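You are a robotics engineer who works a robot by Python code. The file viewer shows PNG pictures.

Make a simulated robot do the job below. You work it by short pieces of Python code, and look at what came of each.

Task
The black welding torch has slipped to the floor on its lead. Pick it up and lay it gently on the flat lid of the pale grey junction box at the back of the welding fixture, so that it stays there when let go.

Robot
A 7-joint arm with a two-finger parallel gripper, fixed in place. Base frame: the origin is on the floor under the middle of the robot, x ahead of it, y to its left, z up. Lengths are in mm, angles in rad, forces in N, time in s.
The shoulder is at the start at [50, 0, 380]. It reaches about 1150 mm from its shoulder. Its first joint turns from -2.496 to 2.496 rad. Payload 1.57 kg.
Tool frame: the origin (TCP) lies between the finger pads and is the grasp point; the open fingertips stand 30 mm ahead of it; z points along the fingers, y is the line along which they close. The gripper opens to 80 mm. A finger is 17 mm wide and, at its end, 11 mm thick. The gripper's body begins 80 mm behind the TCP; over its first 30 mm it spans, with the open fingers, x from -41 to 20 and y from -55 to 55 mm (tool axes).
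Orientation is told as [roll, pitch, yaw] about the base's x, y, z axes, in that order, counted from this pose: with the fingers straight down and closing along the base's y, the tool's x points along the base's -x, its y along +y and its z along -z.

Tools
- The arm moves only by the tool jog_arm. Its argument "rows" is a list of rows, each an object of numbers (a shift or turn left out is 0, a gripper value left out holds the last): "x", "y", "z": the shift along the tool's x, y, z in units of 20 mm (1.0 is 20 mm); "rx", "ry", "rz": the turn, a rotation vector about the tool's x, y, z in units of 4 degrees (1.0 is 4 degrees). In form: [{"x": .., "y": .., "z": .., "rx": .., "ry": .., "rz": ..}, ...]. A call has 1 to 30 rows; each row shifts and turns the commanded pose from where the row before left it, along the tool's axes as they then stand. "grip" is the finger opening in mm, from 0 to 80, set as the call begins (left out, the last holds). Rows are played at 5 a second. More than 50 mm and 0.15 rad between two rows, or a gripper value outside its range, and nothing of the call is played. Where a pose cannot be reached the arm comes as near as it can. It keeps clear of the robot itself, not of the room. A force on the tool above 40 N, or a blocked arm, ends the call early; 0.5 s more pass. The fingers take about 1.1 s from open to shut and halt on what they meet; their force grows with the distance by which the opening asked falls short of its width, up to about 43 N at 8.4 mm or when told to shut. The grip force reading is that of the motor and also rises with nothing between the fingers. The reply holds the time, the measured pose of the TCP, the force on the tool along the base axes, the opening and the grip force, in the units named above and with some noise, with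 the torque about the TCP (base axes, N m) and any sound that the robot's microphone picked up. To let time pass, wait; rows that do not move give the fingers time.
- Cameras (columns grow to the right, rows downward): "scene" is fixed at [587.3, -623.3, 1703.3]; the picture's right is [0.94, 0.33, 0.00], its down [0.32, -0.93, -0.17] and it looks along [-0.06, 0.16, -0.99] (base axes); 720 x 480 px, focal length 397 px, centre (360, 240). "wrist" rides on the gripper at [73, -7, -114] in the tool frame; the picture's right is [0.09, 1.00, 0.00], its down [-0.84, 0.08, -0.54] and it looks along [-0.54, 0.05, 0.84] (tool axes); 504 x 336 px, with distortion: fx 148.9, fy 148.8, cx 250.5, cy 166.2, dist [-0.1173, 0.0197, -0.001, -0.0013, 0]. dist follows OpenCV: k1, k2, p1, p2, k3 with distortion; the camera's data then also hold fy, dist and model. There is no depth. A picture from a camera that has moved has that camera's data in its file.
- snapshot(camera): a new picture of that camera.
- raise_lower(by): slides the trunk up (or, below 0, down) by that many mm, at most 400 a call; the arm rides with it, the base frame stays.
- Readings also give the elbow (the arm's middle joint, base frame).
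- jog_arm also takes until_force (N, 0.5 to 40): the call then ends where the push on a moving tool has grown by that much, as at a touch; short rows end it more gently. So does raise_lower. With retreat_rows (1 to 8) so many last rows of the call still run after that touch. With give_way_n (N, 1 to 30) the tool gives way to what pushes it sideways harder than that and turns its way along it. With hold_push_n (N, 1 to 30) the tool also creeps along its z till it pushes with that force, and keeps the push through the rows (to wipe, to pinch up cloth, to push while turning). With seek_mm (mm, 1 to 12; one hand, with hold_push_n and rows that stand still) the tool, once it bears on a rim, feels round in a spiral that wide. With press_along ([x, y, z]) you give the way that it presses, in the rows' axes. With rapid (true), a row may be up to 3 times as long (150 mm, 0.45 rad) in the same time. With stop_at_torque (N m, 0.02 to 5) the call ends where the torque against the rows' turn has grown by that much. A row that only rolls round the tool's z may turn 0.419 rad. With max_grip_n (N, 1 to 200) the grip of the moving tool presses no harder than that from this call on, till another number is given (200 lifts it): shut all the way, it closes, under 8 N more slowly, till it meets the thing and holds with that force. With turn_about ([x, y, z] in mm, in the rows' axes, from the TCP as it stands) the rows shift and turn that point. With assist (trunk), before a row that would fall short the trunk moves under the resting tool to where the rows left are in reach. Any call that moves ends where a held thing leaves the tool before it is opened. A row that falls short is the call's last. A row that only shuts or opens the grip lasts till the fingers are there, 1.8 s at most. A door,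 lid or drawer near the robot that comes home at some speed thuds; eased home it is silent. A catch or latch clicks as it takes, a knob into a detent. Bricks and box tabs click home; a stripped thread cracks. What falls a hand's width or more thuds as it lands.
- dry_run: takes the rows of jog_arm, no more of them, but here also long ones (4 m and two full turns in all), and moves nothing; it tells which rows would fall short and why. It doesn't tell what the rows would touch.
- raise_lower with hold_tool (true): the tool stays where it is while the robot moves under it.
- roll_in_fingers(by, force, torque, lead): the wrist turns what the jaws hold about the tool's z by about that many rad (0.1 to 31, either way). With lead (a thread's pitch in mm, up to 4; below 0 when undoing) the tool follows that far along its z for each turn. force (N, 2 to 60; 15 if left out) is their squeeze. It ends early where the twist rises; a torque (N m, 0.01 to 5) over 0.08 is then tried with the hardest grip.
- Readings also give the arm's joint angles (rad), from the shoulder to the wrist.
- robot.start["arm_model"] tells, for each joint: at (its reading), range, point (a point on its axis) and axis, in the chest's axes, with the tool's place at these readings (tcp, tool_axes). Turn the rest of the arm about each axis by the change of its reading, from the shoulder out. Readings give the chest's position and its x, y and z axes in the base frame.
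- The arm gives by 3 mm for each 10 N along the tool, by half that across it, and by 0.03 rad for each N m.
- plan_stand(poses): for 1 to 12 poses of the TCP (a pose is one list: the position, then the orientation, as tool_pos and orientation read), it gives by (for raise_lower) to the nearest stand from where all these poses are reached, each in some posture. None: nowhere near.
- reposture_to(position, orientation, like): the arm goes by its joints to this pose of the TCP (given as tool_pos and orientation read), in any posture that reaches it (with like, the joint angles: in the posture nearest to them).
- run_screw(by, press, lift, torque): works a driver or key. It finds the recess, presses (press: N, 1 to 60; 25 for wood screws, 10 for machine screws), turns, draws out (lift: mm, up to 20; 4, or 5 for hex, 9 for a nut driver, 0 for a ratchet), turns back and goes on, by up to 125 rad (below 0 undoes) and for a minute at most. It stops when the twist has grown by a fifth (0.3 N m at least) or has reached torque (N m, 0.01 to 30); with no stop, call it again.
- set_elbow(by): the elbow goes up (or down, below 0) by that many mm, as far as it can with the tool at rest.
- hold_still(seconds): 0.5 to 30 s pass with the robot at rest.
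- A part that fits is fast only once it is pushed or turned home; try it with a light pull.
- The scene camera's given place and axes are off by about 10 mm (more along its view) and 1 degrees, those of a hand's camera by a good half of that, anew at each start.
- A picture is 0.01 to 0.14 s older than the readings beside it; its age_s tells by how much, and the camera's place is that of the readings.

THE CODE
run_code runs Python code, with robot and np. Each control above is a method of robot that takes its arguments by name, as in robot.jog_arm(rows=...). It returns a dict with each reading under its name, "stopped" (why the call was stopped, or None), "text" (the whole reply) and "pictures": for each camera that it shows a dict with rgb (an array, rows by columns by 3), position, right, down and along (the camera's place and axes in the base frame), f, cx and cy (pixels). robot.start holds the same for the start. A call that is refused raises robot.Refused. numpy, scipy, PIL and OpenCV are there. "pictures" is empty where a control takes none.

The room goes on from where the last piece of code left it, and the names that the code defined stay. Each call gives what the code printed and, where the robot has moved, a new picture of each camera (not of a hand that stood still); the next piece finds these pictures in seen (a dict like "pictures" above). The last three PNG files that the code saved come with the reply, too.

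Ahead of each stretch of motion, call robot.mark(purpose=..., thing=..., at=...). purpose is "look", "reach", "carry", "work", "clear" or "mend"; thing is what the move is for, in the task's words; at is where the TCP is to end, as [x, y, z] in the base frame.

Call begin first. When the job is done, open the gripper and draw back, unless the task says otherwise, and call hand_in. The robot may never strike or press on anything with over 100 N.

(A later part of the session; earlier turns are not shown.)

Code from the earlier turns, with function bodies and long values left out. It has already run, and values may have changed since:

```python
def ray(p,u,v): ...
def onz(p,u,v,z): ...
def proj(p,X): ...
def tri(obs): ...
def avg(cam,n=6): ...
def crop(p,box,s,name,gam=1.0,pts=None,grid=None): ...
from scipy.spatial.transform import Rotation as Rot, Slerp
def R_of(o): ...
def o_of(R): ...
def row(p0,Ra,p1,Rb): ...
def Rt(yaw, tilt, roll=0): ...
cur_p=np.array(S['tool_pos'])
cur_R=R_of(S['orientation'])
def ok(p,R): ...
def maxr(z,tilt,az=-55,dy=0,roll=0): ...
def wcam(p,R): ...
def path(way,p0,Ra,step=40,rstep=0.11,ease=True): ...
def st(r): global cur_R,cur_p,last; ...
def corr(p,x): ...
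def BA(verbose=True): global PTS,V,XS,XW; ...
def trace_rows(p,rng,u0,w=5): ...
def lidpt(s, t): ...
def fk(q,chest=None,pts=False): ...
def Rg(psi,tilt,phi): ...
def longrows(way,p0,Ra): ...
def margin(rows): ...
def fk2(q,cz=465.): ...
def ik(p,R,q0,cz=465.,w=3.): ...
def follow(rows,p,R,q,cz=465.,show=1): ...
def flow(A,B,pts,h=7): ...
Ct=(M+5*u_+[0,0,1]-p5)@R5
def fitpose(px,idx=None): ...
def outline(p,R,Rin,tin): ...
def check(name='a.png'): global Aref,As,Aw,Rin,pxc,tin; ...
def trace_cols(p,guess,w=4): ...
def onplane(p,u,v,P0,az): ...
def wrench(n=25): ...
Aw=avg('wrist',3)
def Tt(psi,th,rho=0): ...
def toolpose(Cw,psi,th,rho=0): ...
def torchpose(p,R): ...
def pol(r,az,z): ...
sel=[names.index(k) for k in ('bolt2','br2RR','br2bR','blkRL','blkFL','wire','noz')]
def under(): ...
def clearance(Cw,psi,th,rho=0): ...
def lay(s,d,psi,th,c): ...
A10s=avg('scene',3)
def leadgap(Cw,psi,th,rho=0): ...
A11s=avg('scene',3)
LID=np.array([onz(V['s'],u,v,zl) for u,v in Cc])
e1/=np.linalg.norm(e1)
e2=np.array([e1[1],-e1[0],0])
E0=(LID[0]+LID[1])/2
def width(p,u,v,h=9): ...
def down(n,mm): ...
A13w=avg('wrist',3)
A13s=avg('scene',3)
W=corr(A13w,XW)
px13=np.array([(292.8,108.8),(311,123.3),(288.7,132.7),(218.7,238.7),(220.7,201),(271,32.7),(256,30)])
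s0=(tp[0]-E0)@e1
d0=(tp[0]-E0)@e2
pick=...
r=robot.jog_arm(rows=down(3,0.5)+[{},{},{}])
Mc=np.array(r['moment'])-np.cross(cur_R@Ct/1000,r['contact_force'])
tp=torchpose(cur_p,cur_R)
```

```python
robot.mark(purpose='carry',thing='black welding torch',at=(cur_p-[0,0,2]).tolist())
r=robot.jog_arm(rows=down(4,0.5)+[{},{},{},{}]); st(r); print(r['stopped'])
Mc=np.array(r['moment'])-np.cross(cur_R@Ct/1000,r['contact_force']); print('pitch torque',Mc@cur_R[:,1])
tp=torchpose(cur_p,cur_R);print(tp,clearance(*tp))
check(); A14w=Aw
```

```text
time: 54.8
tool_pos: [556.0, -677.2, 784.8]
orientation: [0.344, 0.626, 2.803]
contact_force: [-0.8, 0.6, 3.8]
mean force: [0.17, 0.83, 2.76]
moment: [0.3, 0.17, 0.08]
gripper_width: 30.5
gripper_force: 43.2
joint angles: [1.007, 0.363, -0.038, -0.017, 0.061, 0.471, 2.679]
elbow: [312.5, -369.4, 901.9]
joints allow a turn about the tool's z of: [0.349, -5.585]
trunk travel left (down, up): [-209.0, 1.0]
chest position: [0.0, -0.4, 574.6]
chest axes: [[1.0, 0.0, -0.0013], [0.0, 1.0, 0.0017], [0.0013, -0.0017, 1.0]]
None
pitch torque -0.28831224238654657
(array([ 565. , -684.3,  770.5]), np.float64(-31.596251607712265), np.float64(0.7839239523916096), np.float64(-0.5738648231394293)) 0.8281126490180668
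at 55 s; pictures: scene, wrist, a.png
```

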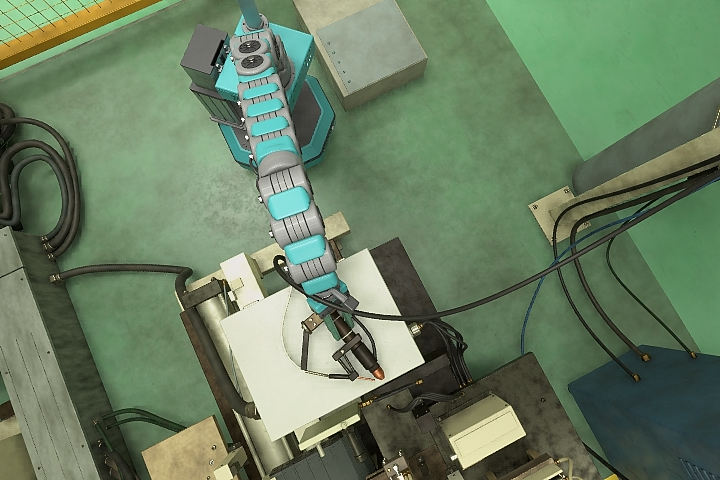

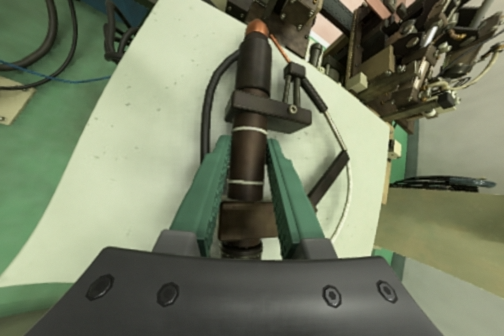

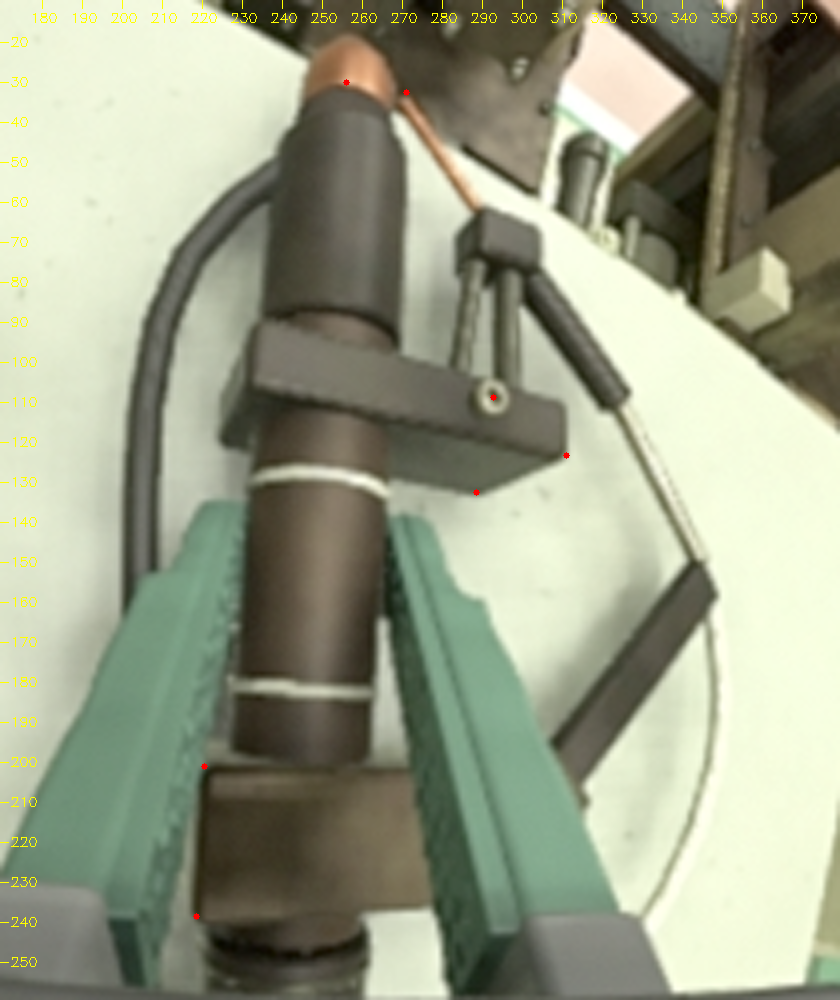

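```python
robot.mark(purpose='clear',thing='black welding torch',at=cur_p.tolist())
r=robot.jog_arm(rows=[{},{},{},{}],grip=38); st(r); print(r['stopped'])
check(); A15w=Aw; A15s=As; crop(As,(260,235,420,395),8,'b.png',0.8,None,20)
```

```text
time: 57.5
tool_pos: [557.5, -676.9, 785.0]
orientation: [0.345, 0.629, 2.803]
contact_force: [0.7, -0.6, 2.3]
mean force: [0.37, 0.07, -1.51]
moment: [-0.04, -0.08, -0.03]
gripper_width: 37.2
gripper_force: 0.0
joint angles: [1.004, 0.358, -0.037, -0.007, 0.063, 0.464, 2.677]
elbow: [310.3, -369.4, 909.4]
joints allow a turn about the tool's z of: [0.349, -5.585]
trunk travel left (down, up): [-210.0, 0.0]
chest position: [0.1, -0.5, 574.7]
chest axes: [[1.0, 0.0, -0.0014], [0.0, 1.0, 0.0019], [0.0014, -0.0019, 1.0]]
None
at 58 s; pictures: scene, wrist, a.png, b.png
```

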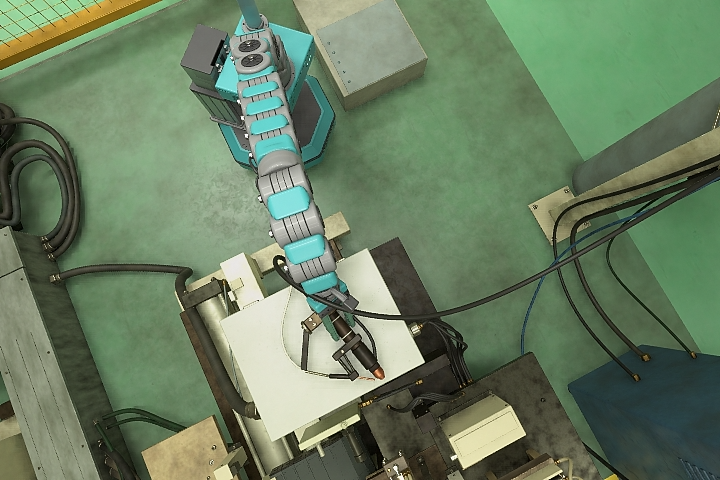

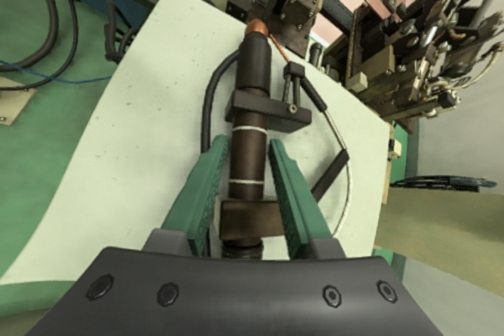

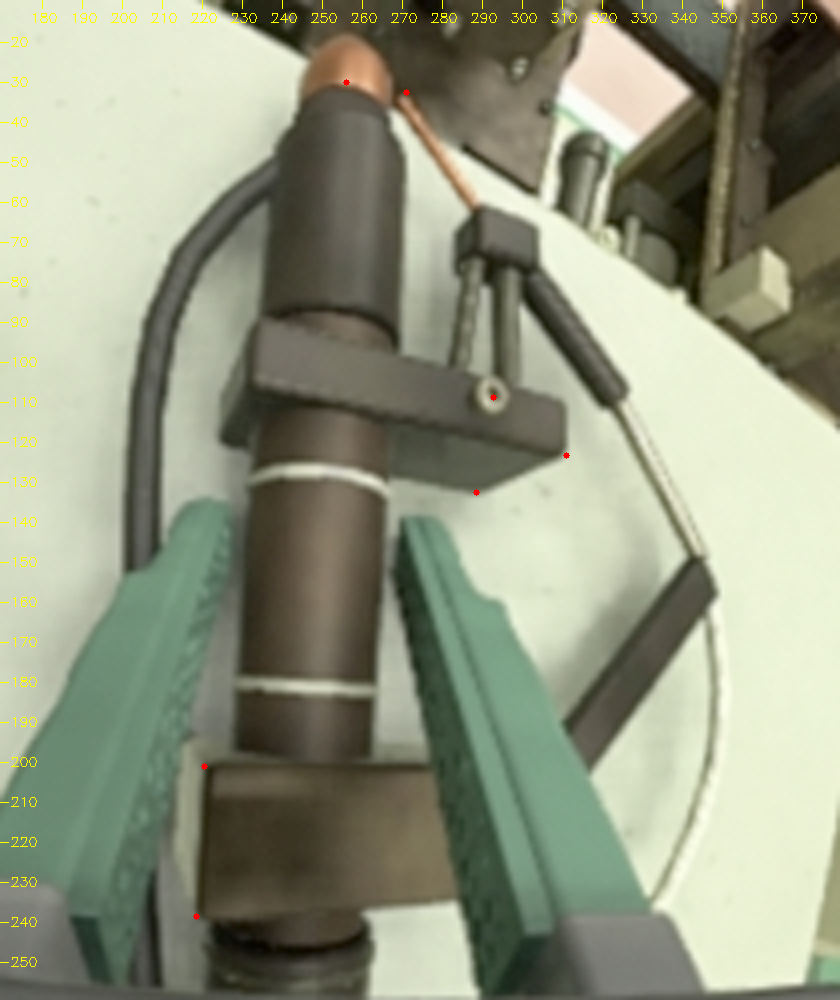

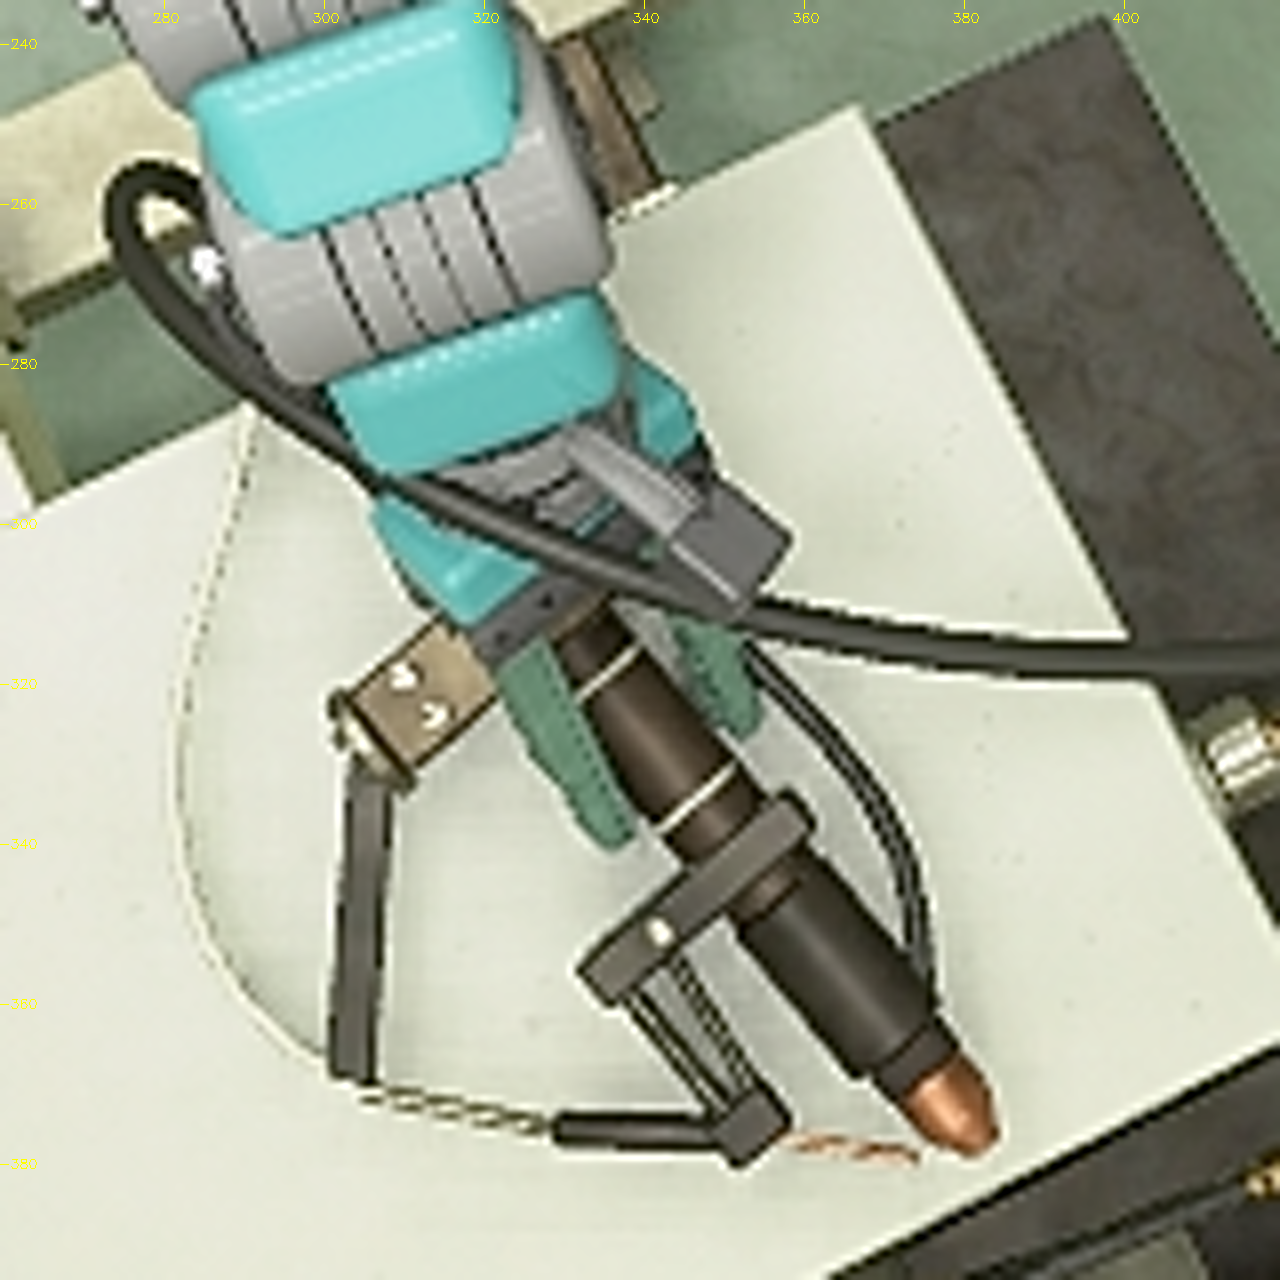

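```python
tgt=cur_p-65*cur_R[:,2]
rows=path([(tgt,cur_R)],cur_p,cur_R,step=8)
d=robot.dry_run(rows=rows)['text']; print(len(rows),d)
if 'every' in d:
    robot.mark(purpose='clear',thing='black welding torch',at=tgt.tolist())
    r=robot.jog_arm(rows=rows,until_force=5); st(r); print(r['stopped'])
    check(); crop(As,(240,200,440,400),7,'b.png',0.8,None,20); crop(Aw,(0,0,504,336),3,'a.png',0.8,None,20)
```

```text
11 every row is in reach
time: 60.8
tool_pos: [531.6, -644.7, 830.2]
orientation: [0.341, 0.626, 2.801]
contact_force: [0.7, 0.0, -2.0]
moment: [-0.05, -0.13, 0.04]
gripper_width: 37.8
gripper_force: 0.0
joint angles: [0.99, 0.293, -0.026, 0.052, 0.068, 0.449, 2.665]
elbow: [287.8, -332.1, 961.3]
joints allow a turn about the tool's z of: [0.349, -5.76]
trunk travel left (down, up): [-210.0, 0.0]
chest position: [0.1, -0.5, 574.6]
chest axes: [[1.0, 0.0, -0.0014], [0.0, 1.0, 0.002], [0.0014, -0.002, 1.0]]
None
at 61 s; pictures: scene, wrist, b.png, a.png
```

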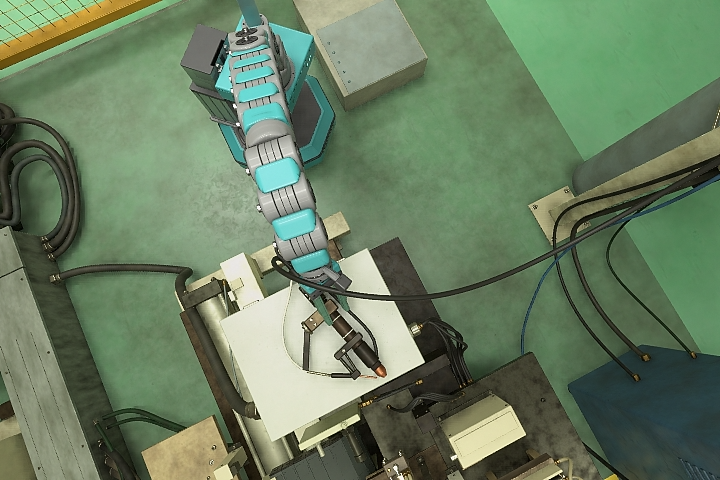

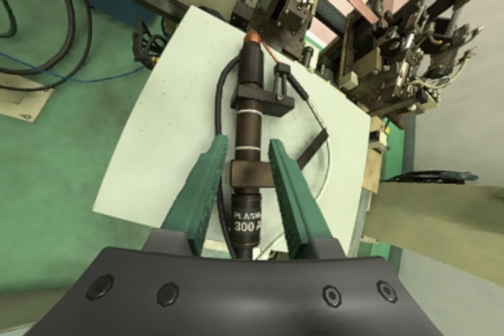

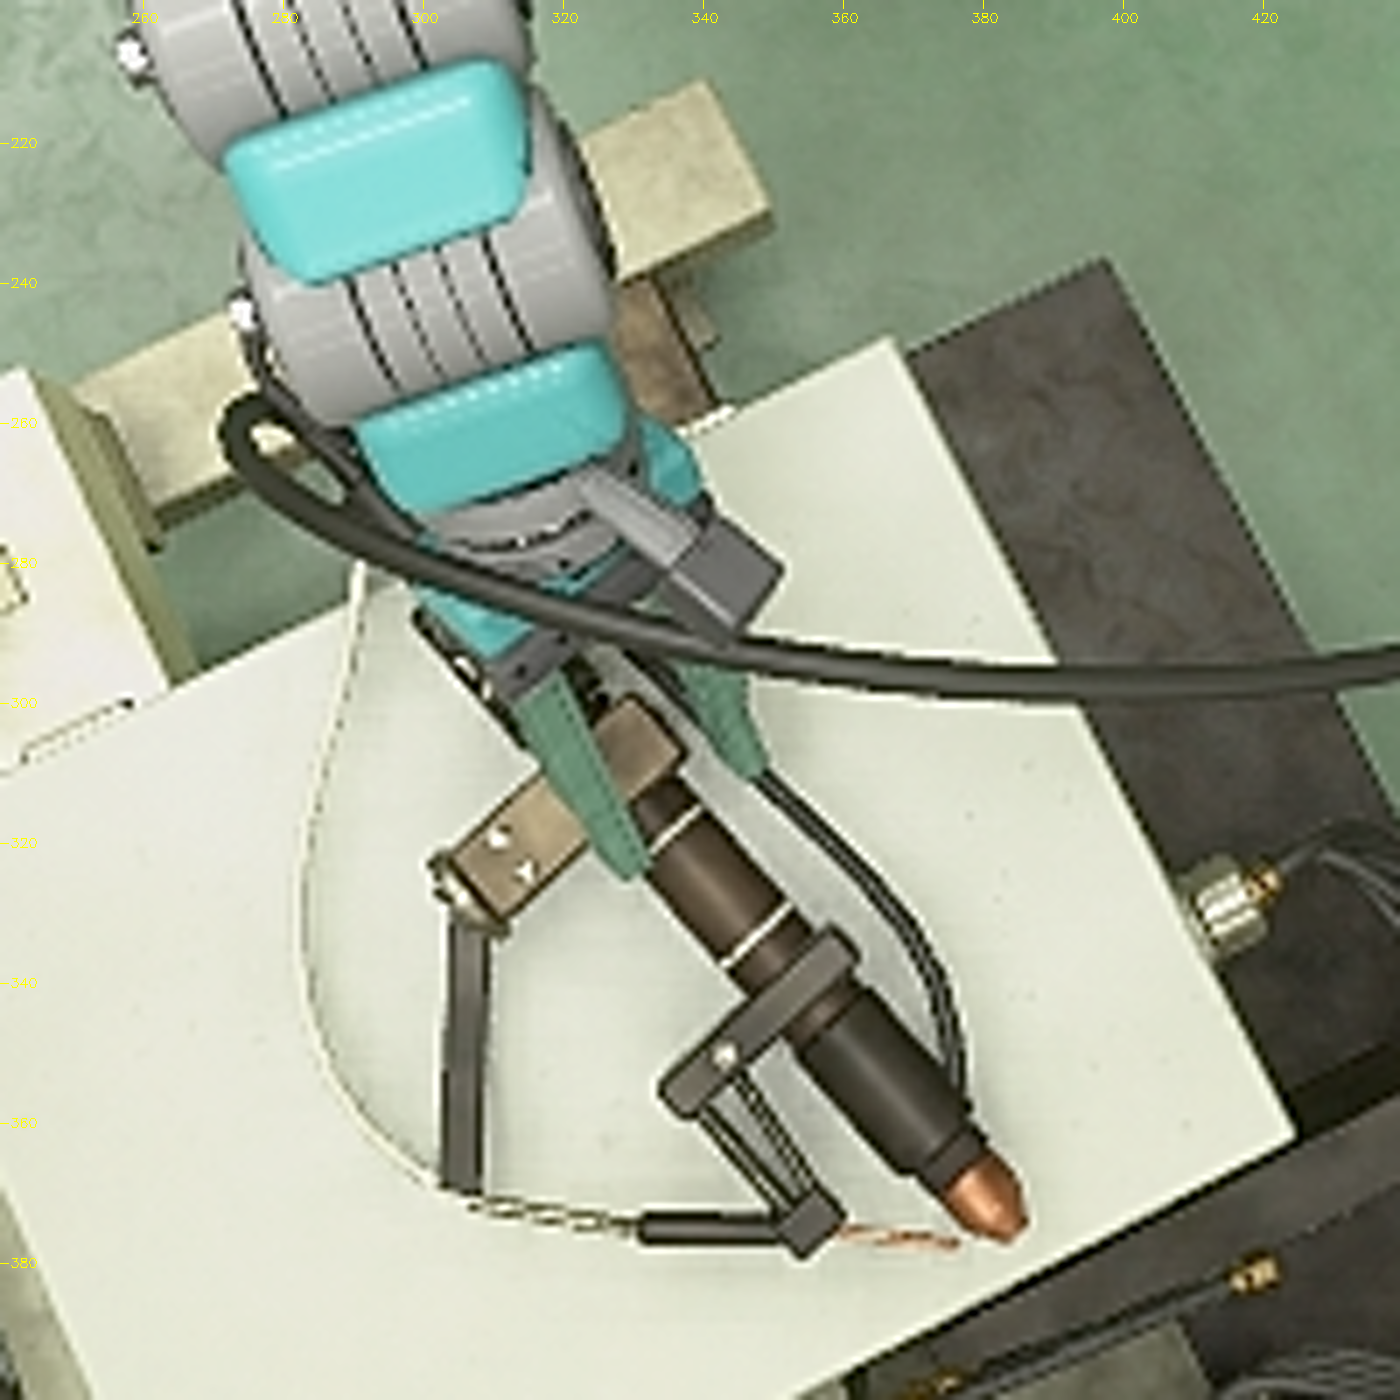

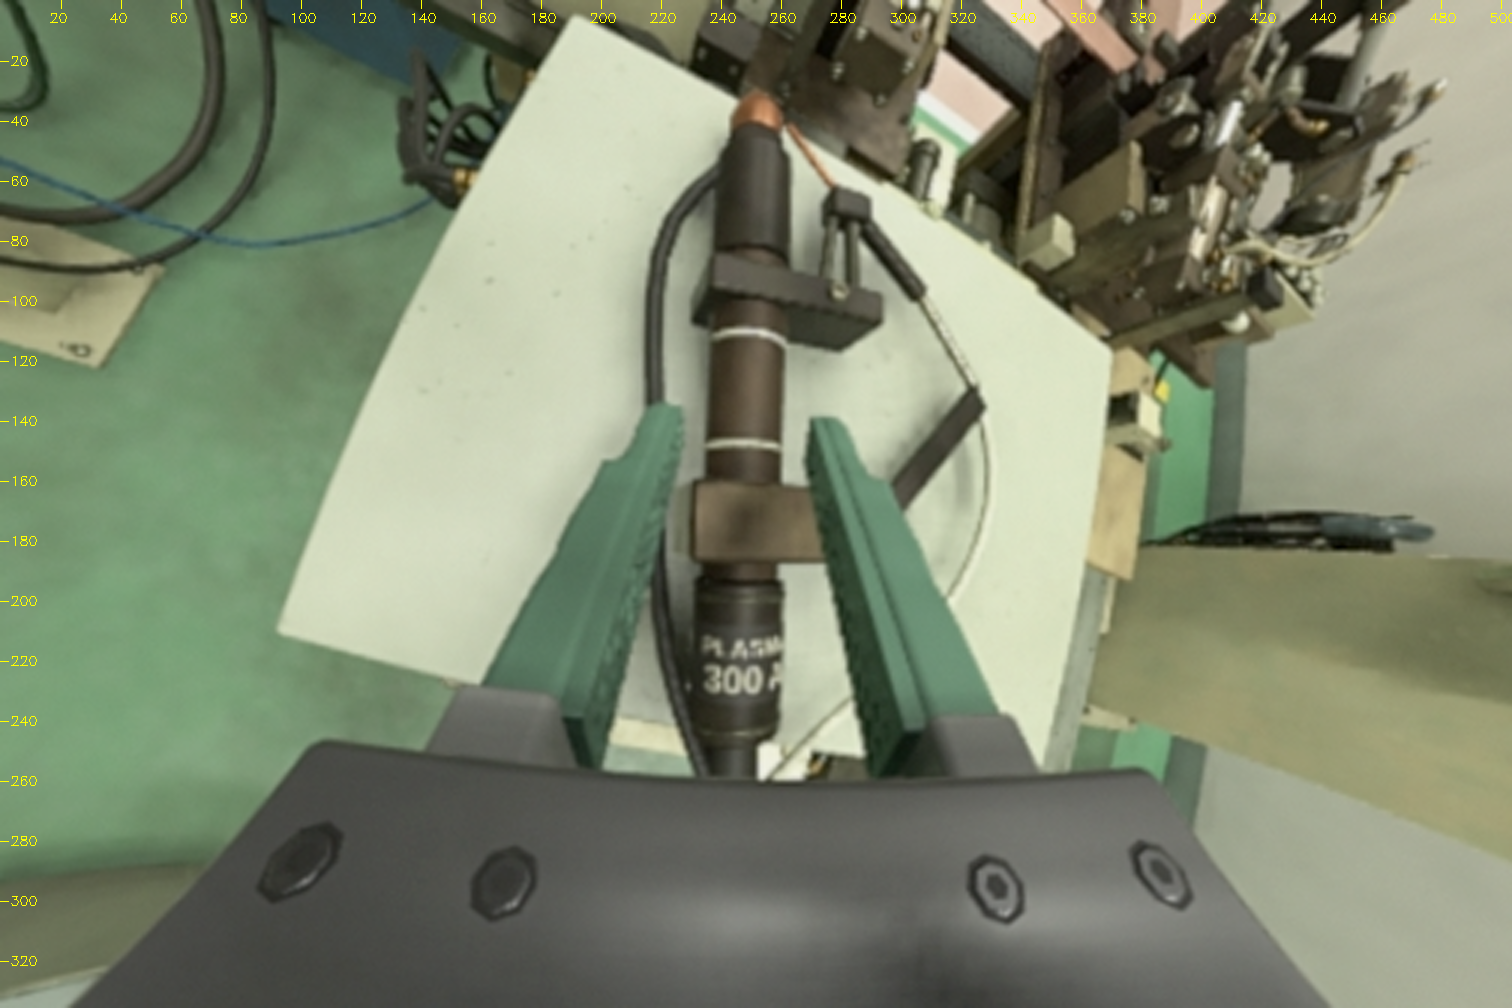

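```python
def sd(s,d,z): X=E0+s*e1+d*e2; X=X.copy(); X[2]=z; return X
print((cur_p-E0)@e1,(cur_p-E0)@e2)
ways=[(sd(105,50,832),Rg(-29,30,10)),(sd(135,-10,832),Rg(-27,21,7)),(sd(165,-90,828),Rg(-25,12,4)),(sd(190,-190,820),Rg(-22,4,0))]
print(robot.dry_run(rows=longrows(ways,cur_p,cur_R))['text'])
rows=path(ways[:2],cur_p,cur_R,step=10,rstep=0.04); d=robot.dry_run(rows=rows)['text']; print(len(rows),d)
if 'every' in d:
    robot.mark(purpose='clear',thing='black welding torch',at=ways[1][0].tolist())
    r=robot.jog_arm(rows=rows,until_force=5); st(r); print(r['stopped'])
    check(); crop(As,(240,170,470,400),6,'b.png',0.8,None,20); crop(Aw,(0,0,504,336),3,'a.png',0.8,None,20)
```

```text
65.14444181279444 95.7447873183415
every row is in reach
15 every row is in reach
time: 67.1
tool_pos: [508.6, -522.0, 831.0]
orientation: [0.127, 0.364, 2.718]
contact_force: [0.8, -1.5, -2.2]
moment: [0.15, -0.11, 0.14]
gripper_width: 37.8
gripper_force: 0.1
joint angles: [0.911, 0.251, -0.021, 0.065, 0.073, 0.583, 2.737]
elbow: [284.9, -282.1, 1003.6]
joints allow a turn about the tool's z of: [0.175, -5.934]
trunk travel left (down, up): [-210.0, 0.0]
chest position: [0.2, -0.4, 574.6]
chest axes: [[1.0, 0.0, -0.0015], [0.0, 1.0, 0.0017], [0.0015, -0.0017, 1.0]]
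None
at 67 s; pictures: scene, wrist, b.png, a.png
```

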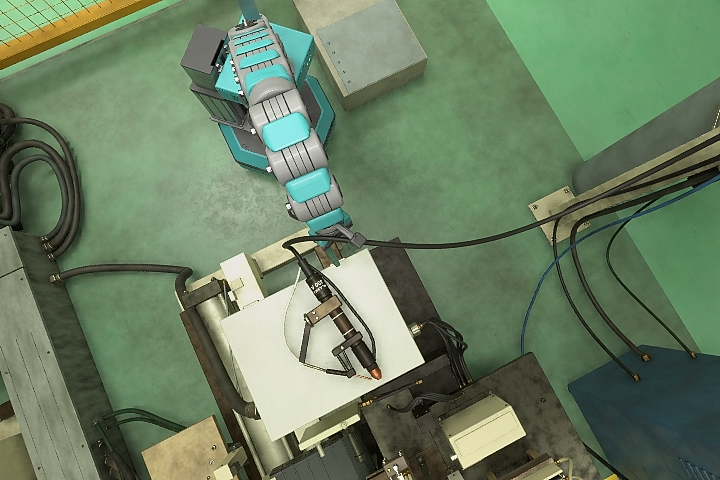

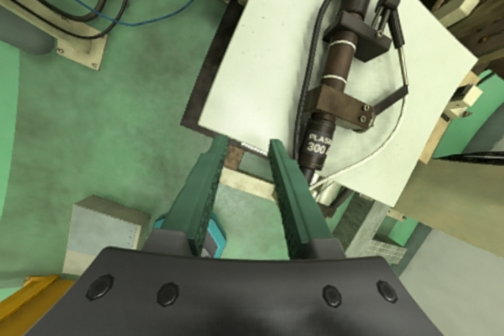

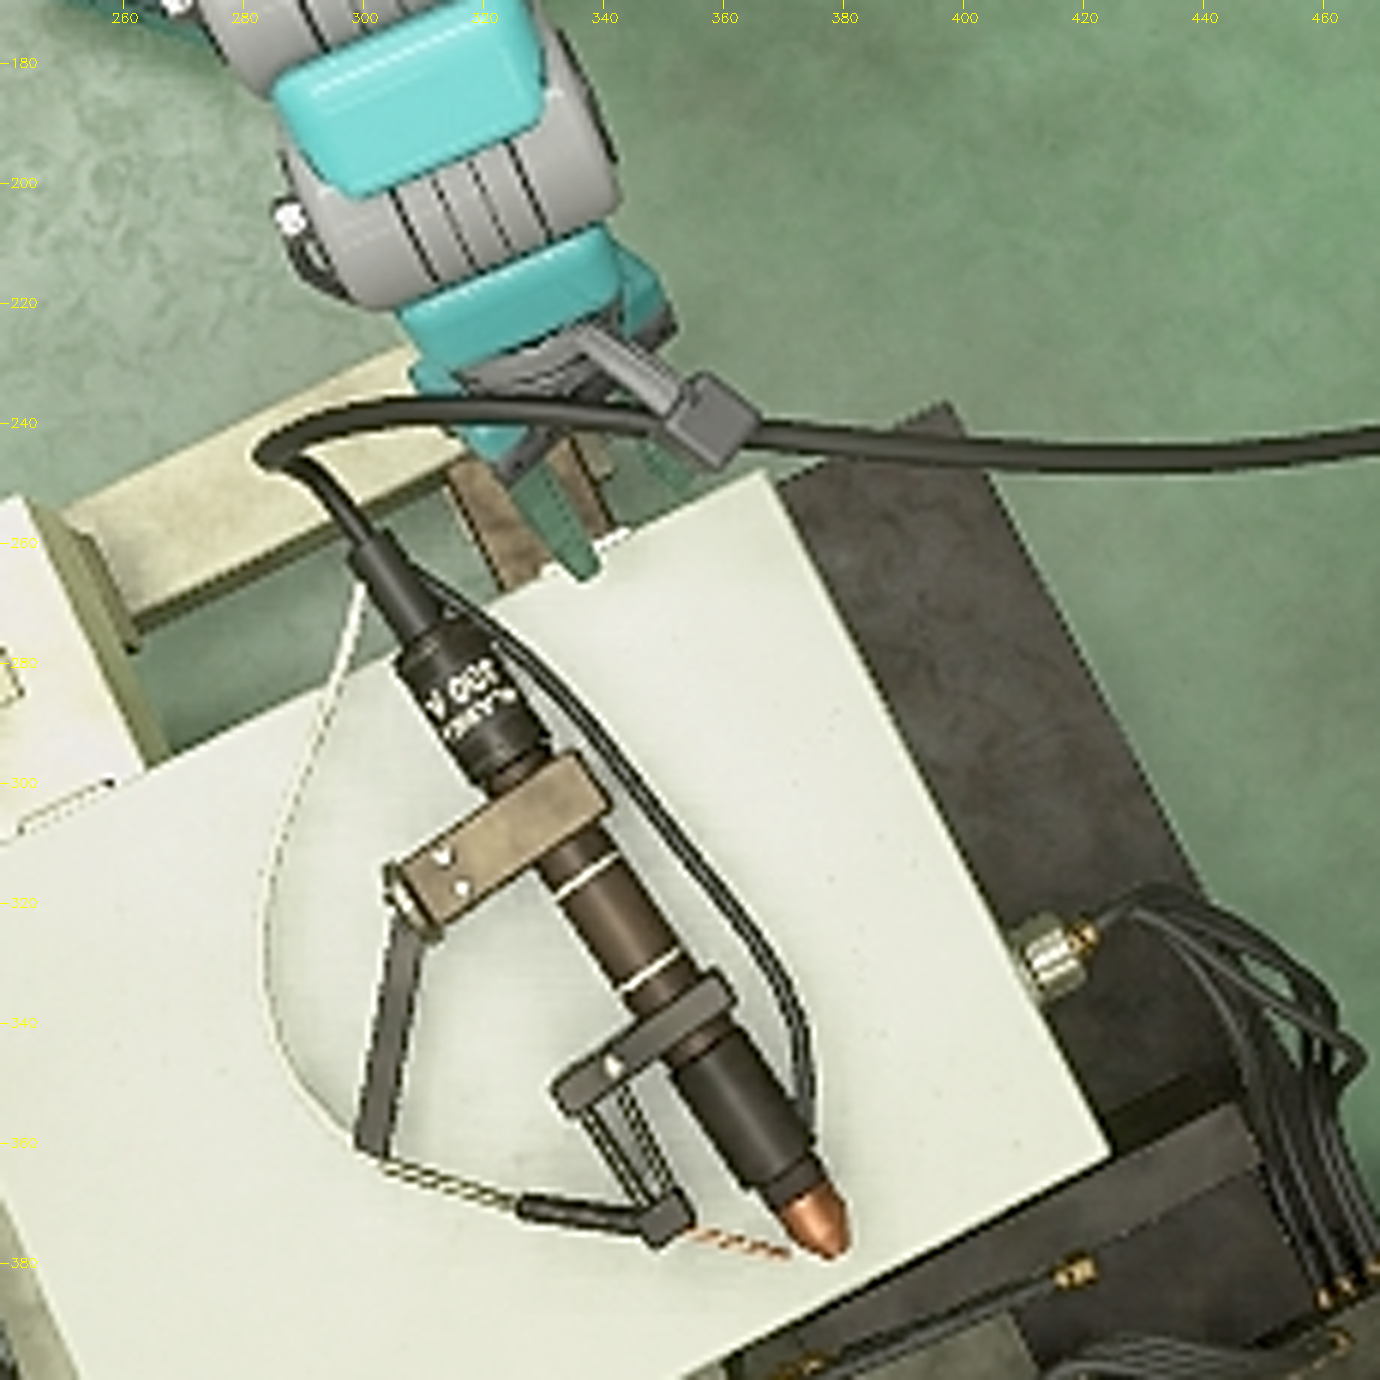

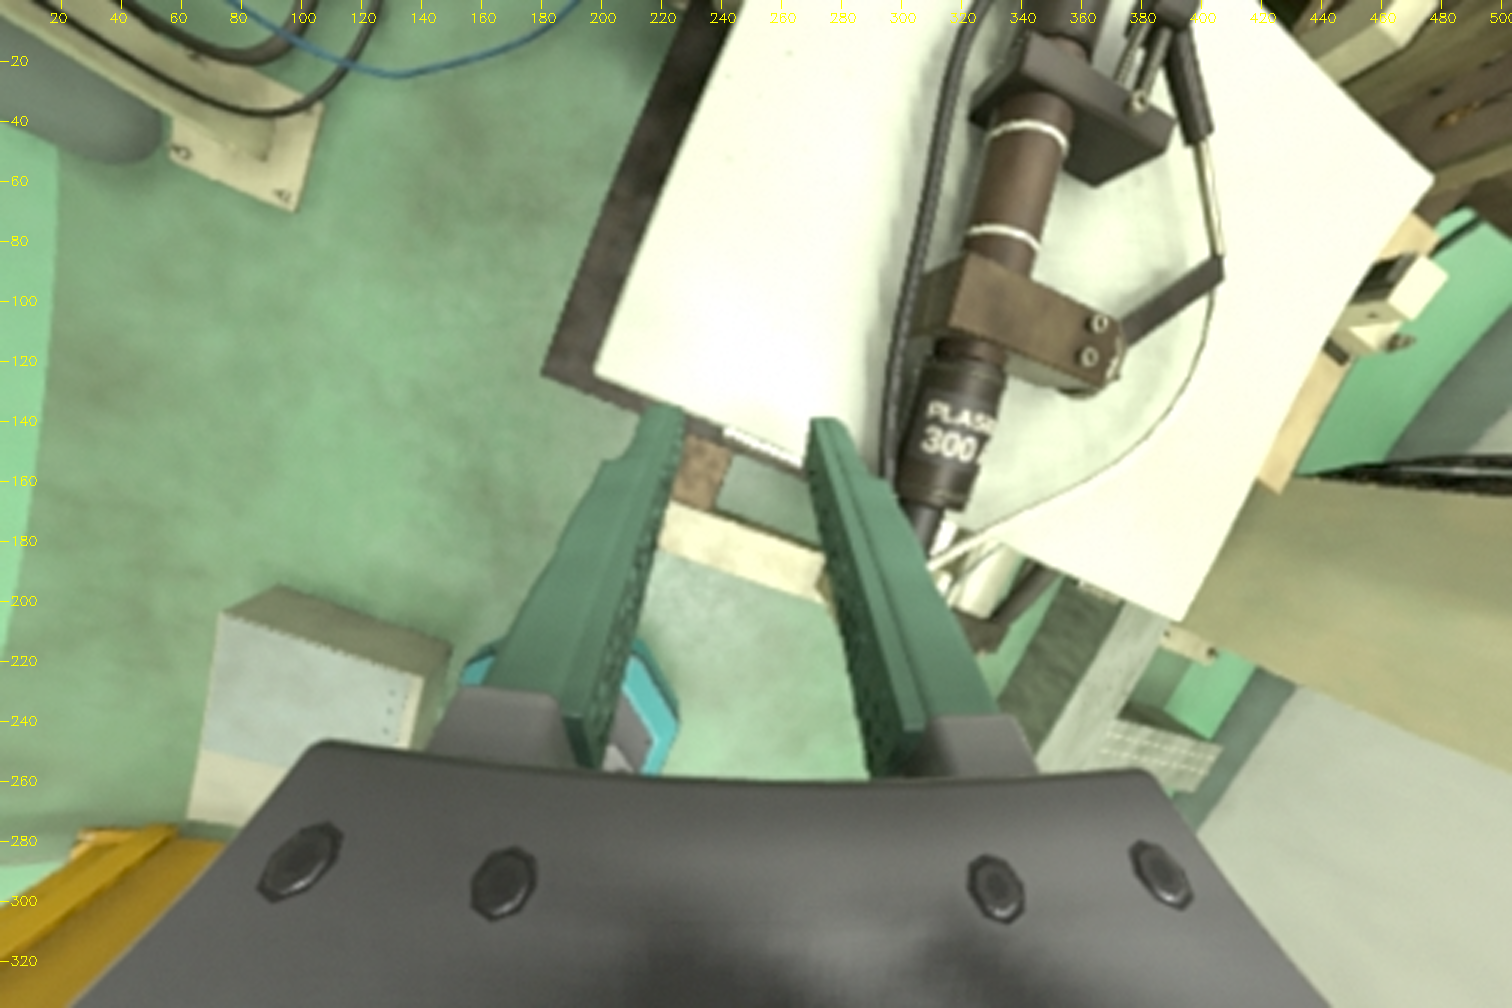

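```python
r=robot.hold_still(seconds=1.5); st(r)
A16w=avg('wrist',3);A16s=avg('scene',6); p16,R16=cur_p.copy(),cur_R.copy()
Sx=corr(A16s,XS); W=corr(A16w,XW)
def tw(x,y,z): return p16+R16@np.array([x,y,z],float)
pts=[proj(Sx,tw(20,y,z)) for y in(-45,45) for z in(-80,-100,-120)]+[proj(Sx,tw(73,-7,-114)),proj(Sx,W['position'])]
crop(A16s,(275,195,385,285),13,'a.png',0.7,None,5)
crop(A16s,(275,195,385,285),13,'b.png',0.7,pts,5)
for u,v in [(300,238.3),(310,237.5),(320,237.5),(330,238),(340,239),(357,241),(380,243)]:
    o,d=ray(Sx,u,v); print((u,v),[((o+d*(z-o[2])/d[2]-p16)@R16).round().tolist() for z in (980,960,940,920,900)])
def wid(p,u,v):
    g=p['rgb'].astype(float).mean(2)[int(v)-7:int(v)+8,u-1:u+2].mean(1); gi=np.interp(np.linspace(0,14,281),np.arange(15),g)
    t1=(g[:2].mean()+g[5:10].mean())/2; t2=(g[-2:].mean()+g[5:10].mean())/2
    return round((np.where(gi[140:]<t2)[0].max()+140-np.where(gi[:140]<t1)[0].min())/20,2)
print('11',[wid(A11s,u,342) for u in (392,398,404)],'10',[wid(A10s,u,357) for u in (362,368,374)])
print('now',[(u,wid(A16s,u,v)) for u,v in [(302,238),(370,242),(376,243),(382,243),(420,246),(440,246),(460,244)]])
```

```text
time: 68.8
tool_pos: [508.6, -522.1, 830.9]
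orientation: [0.125, 0.361, 2.72]
contact_force: [1.1, -1.1, -2.0]
mean force: [0.56, -1.11, -1.96]
moment: [0.19, -0.12, 0.16]
gripper_width: 37.8
gripper_force: 0.1
joint angles: [0.911, 0.251, -0.021, 0.063, 0.073, 0.585, 2.737]
elbow: [287.2, -281.4, 1004.5]
trunk travel left (down, up): [-210.0, 0.0]
chest position: [0.2, -0.4, 574.6]
chest axes: [[1.0, 0.0, -0.0016], [0.0, 1.0, 0.0018], [0.0016, -0.0018, 1.0]]
(300, 238.3) [[2.0, 65.0, -152.0], [-9.0, 62.0, -135.0], [-20.0, 60.0, -118.0], [-32.0, 58.0, -101.0], [-43.0, 55.0, -84.0]]
(310, 237.5) [[14.0, 51.0, -149.0], [3.0, 48.0, -132.0], [-8.0, 45.0, -115.0], [-19.0, 42.0, -98.0], [-30.0, 40.0, -81.0]]
(320, 237.5) [[27.0, 38.0, -146.0], [16.0, 35.0, -129.0], [6.0, 31.0, -111.0], [-5.0, 28.0, -94.0], [-16.0, 25.0, -77.0]]
(330, 238) [[40.0, 25.0, -142.0], [30.0, 22.0, -125.0], [20.0, 18.0, -108.0], [10.0, 15.0, -90.0], [-1.0, 11.0, -73.0]]
(340, 239) [[54.0, 14.0, -138.0], [44.0, 10.0, -121.0], [34.0, 6.0, -104.0], [25.0, 2.0, -86.0], [15.0, -2.0, -69.0]]
(357, 241) [[78.0, -6.0, -132.0], [69.0, -10.0, -114.0], [60.0, -15.0, -97.0], [51.0, -19.0, -79.0], [42.0, -23.0, -62.0]]
(380, 243) [[110.0, -33.0, -123.0], [101.0, -38.0, -105.0], [93.0, -43.0, -88.0], [85.0, -48.0, -70.0], [77.0, -53.0, -52.0]]
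11 [np.float64(5.85), np.float64(5.8), np.float64(5.9)] 10 [np.float64(6.5), np.float64(6.75), np.float64(6.7)]
now [(302, np.float64(5.45)), (370, np.float64(5.85)), (376, np.float64(4.95)), (382, np.float64(6.1)), (420, np.float64(5.0)), (440, np.float64(4.9)), (460, np.float64(4.95))]
at 69 s; pictures: scene, wrist, a.png, b.png
```

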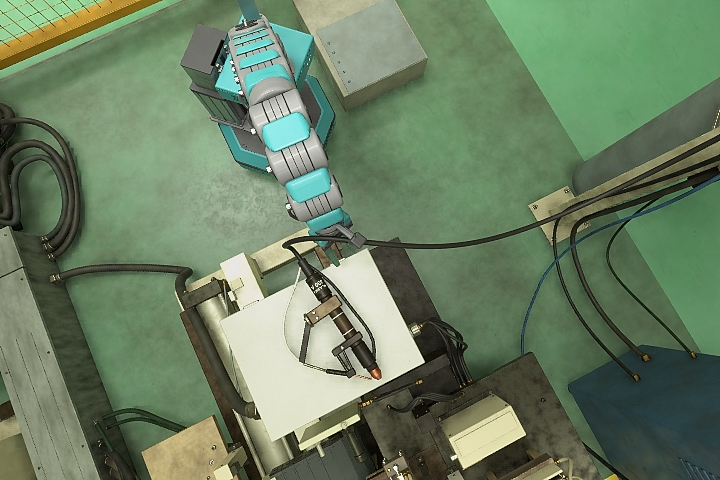

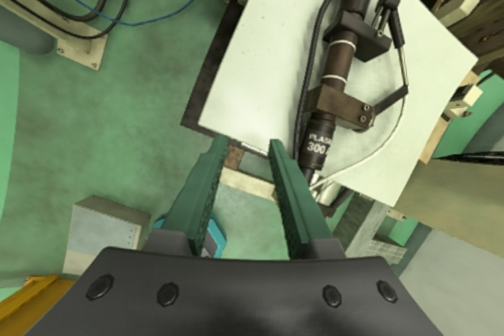

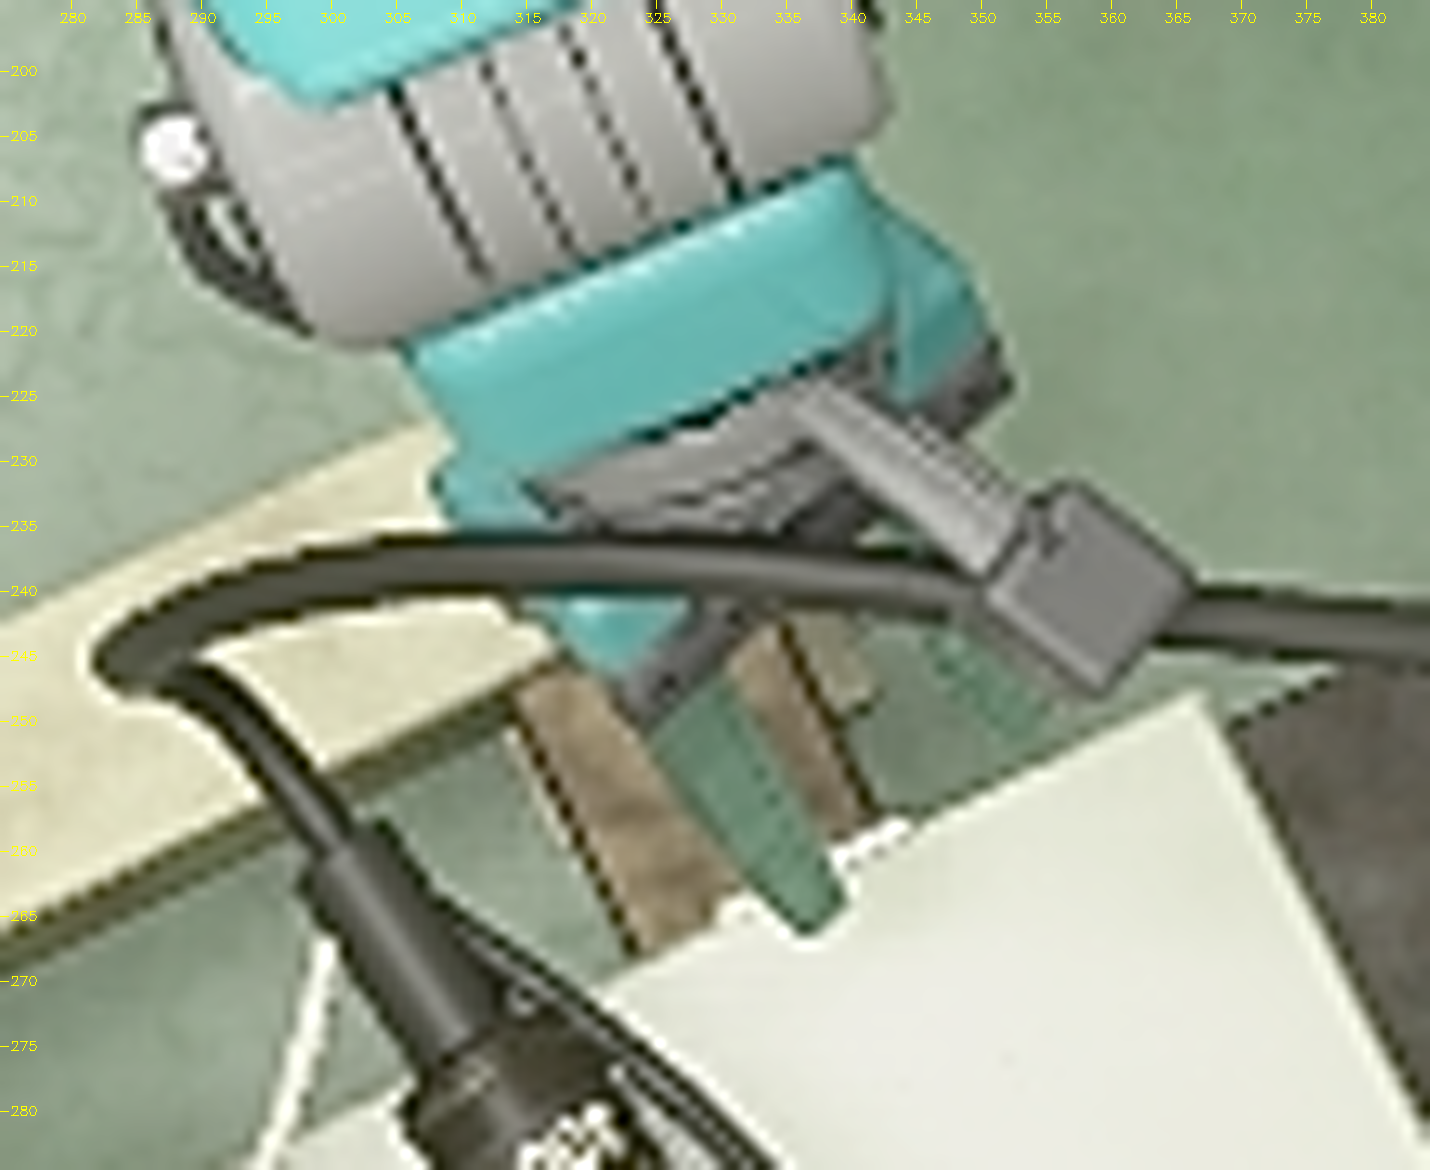

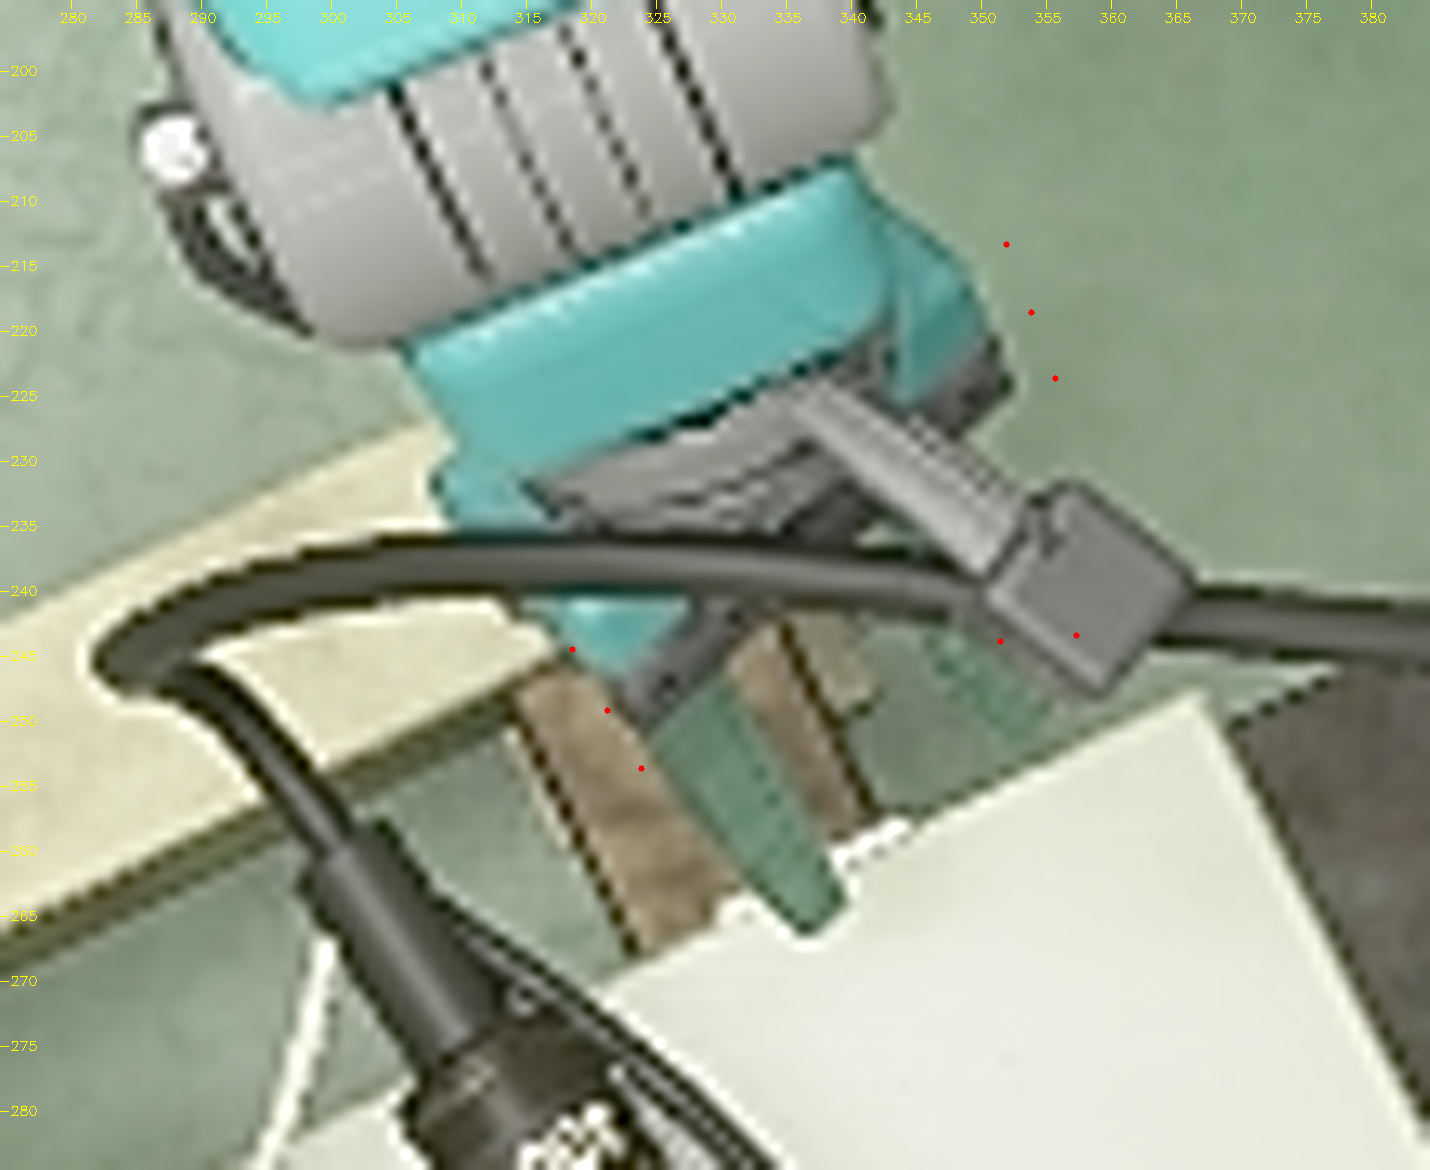

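```python
St=np.array([10,40,-128.]); S0=p16+R16@St; print('shoulder s,d,z',(S0-E0)@e1,(S0-E0)@e2,S0[2])
def bysh(ds,dd,dz,R): return S0+ds*e1+dd*e2+[0,0,dz]-R@St,R
ways=[bysh(0,-3,-35,Rg(-28,14,2)),bysh(0,-3,-75,Rg(-29,8,-4)),bysh(0,-3,-115,Rg(-29,3,-9))]
for p,R in ways:
    f=[p+R@np.array([x,y,30]) for x in(-9,9) for y in(-31,31)]
    print(p,'tips s',[round((q-E0)@e1) for q in f],'d',[round((q-E0)@e2) for q in f],'z',round(min(q[2] for q in f)))
print(robot.dry_run(rows=longrows(ways,cur_p,cur_R))['text'])
```

```text
shoulder s,d,z 100.4990365935119 -33.49262228962767 957.9129637751383
[ 498.2 -505.   795. ] tips s [169, 110, 174, 115] d [-37, -19, -20, -2] z 763
[ 493.4 -487.5  757.9] tips s [180, 121, 185, 125] d [-56, -39, -39, -22] z 725
[ 488.8 -472.7  722.4] tips s [189, 130, 194, 135] d [-73, -56, -55, -39] z 687
every row is in reach
at 69 s; pictures: scene, wrist
```

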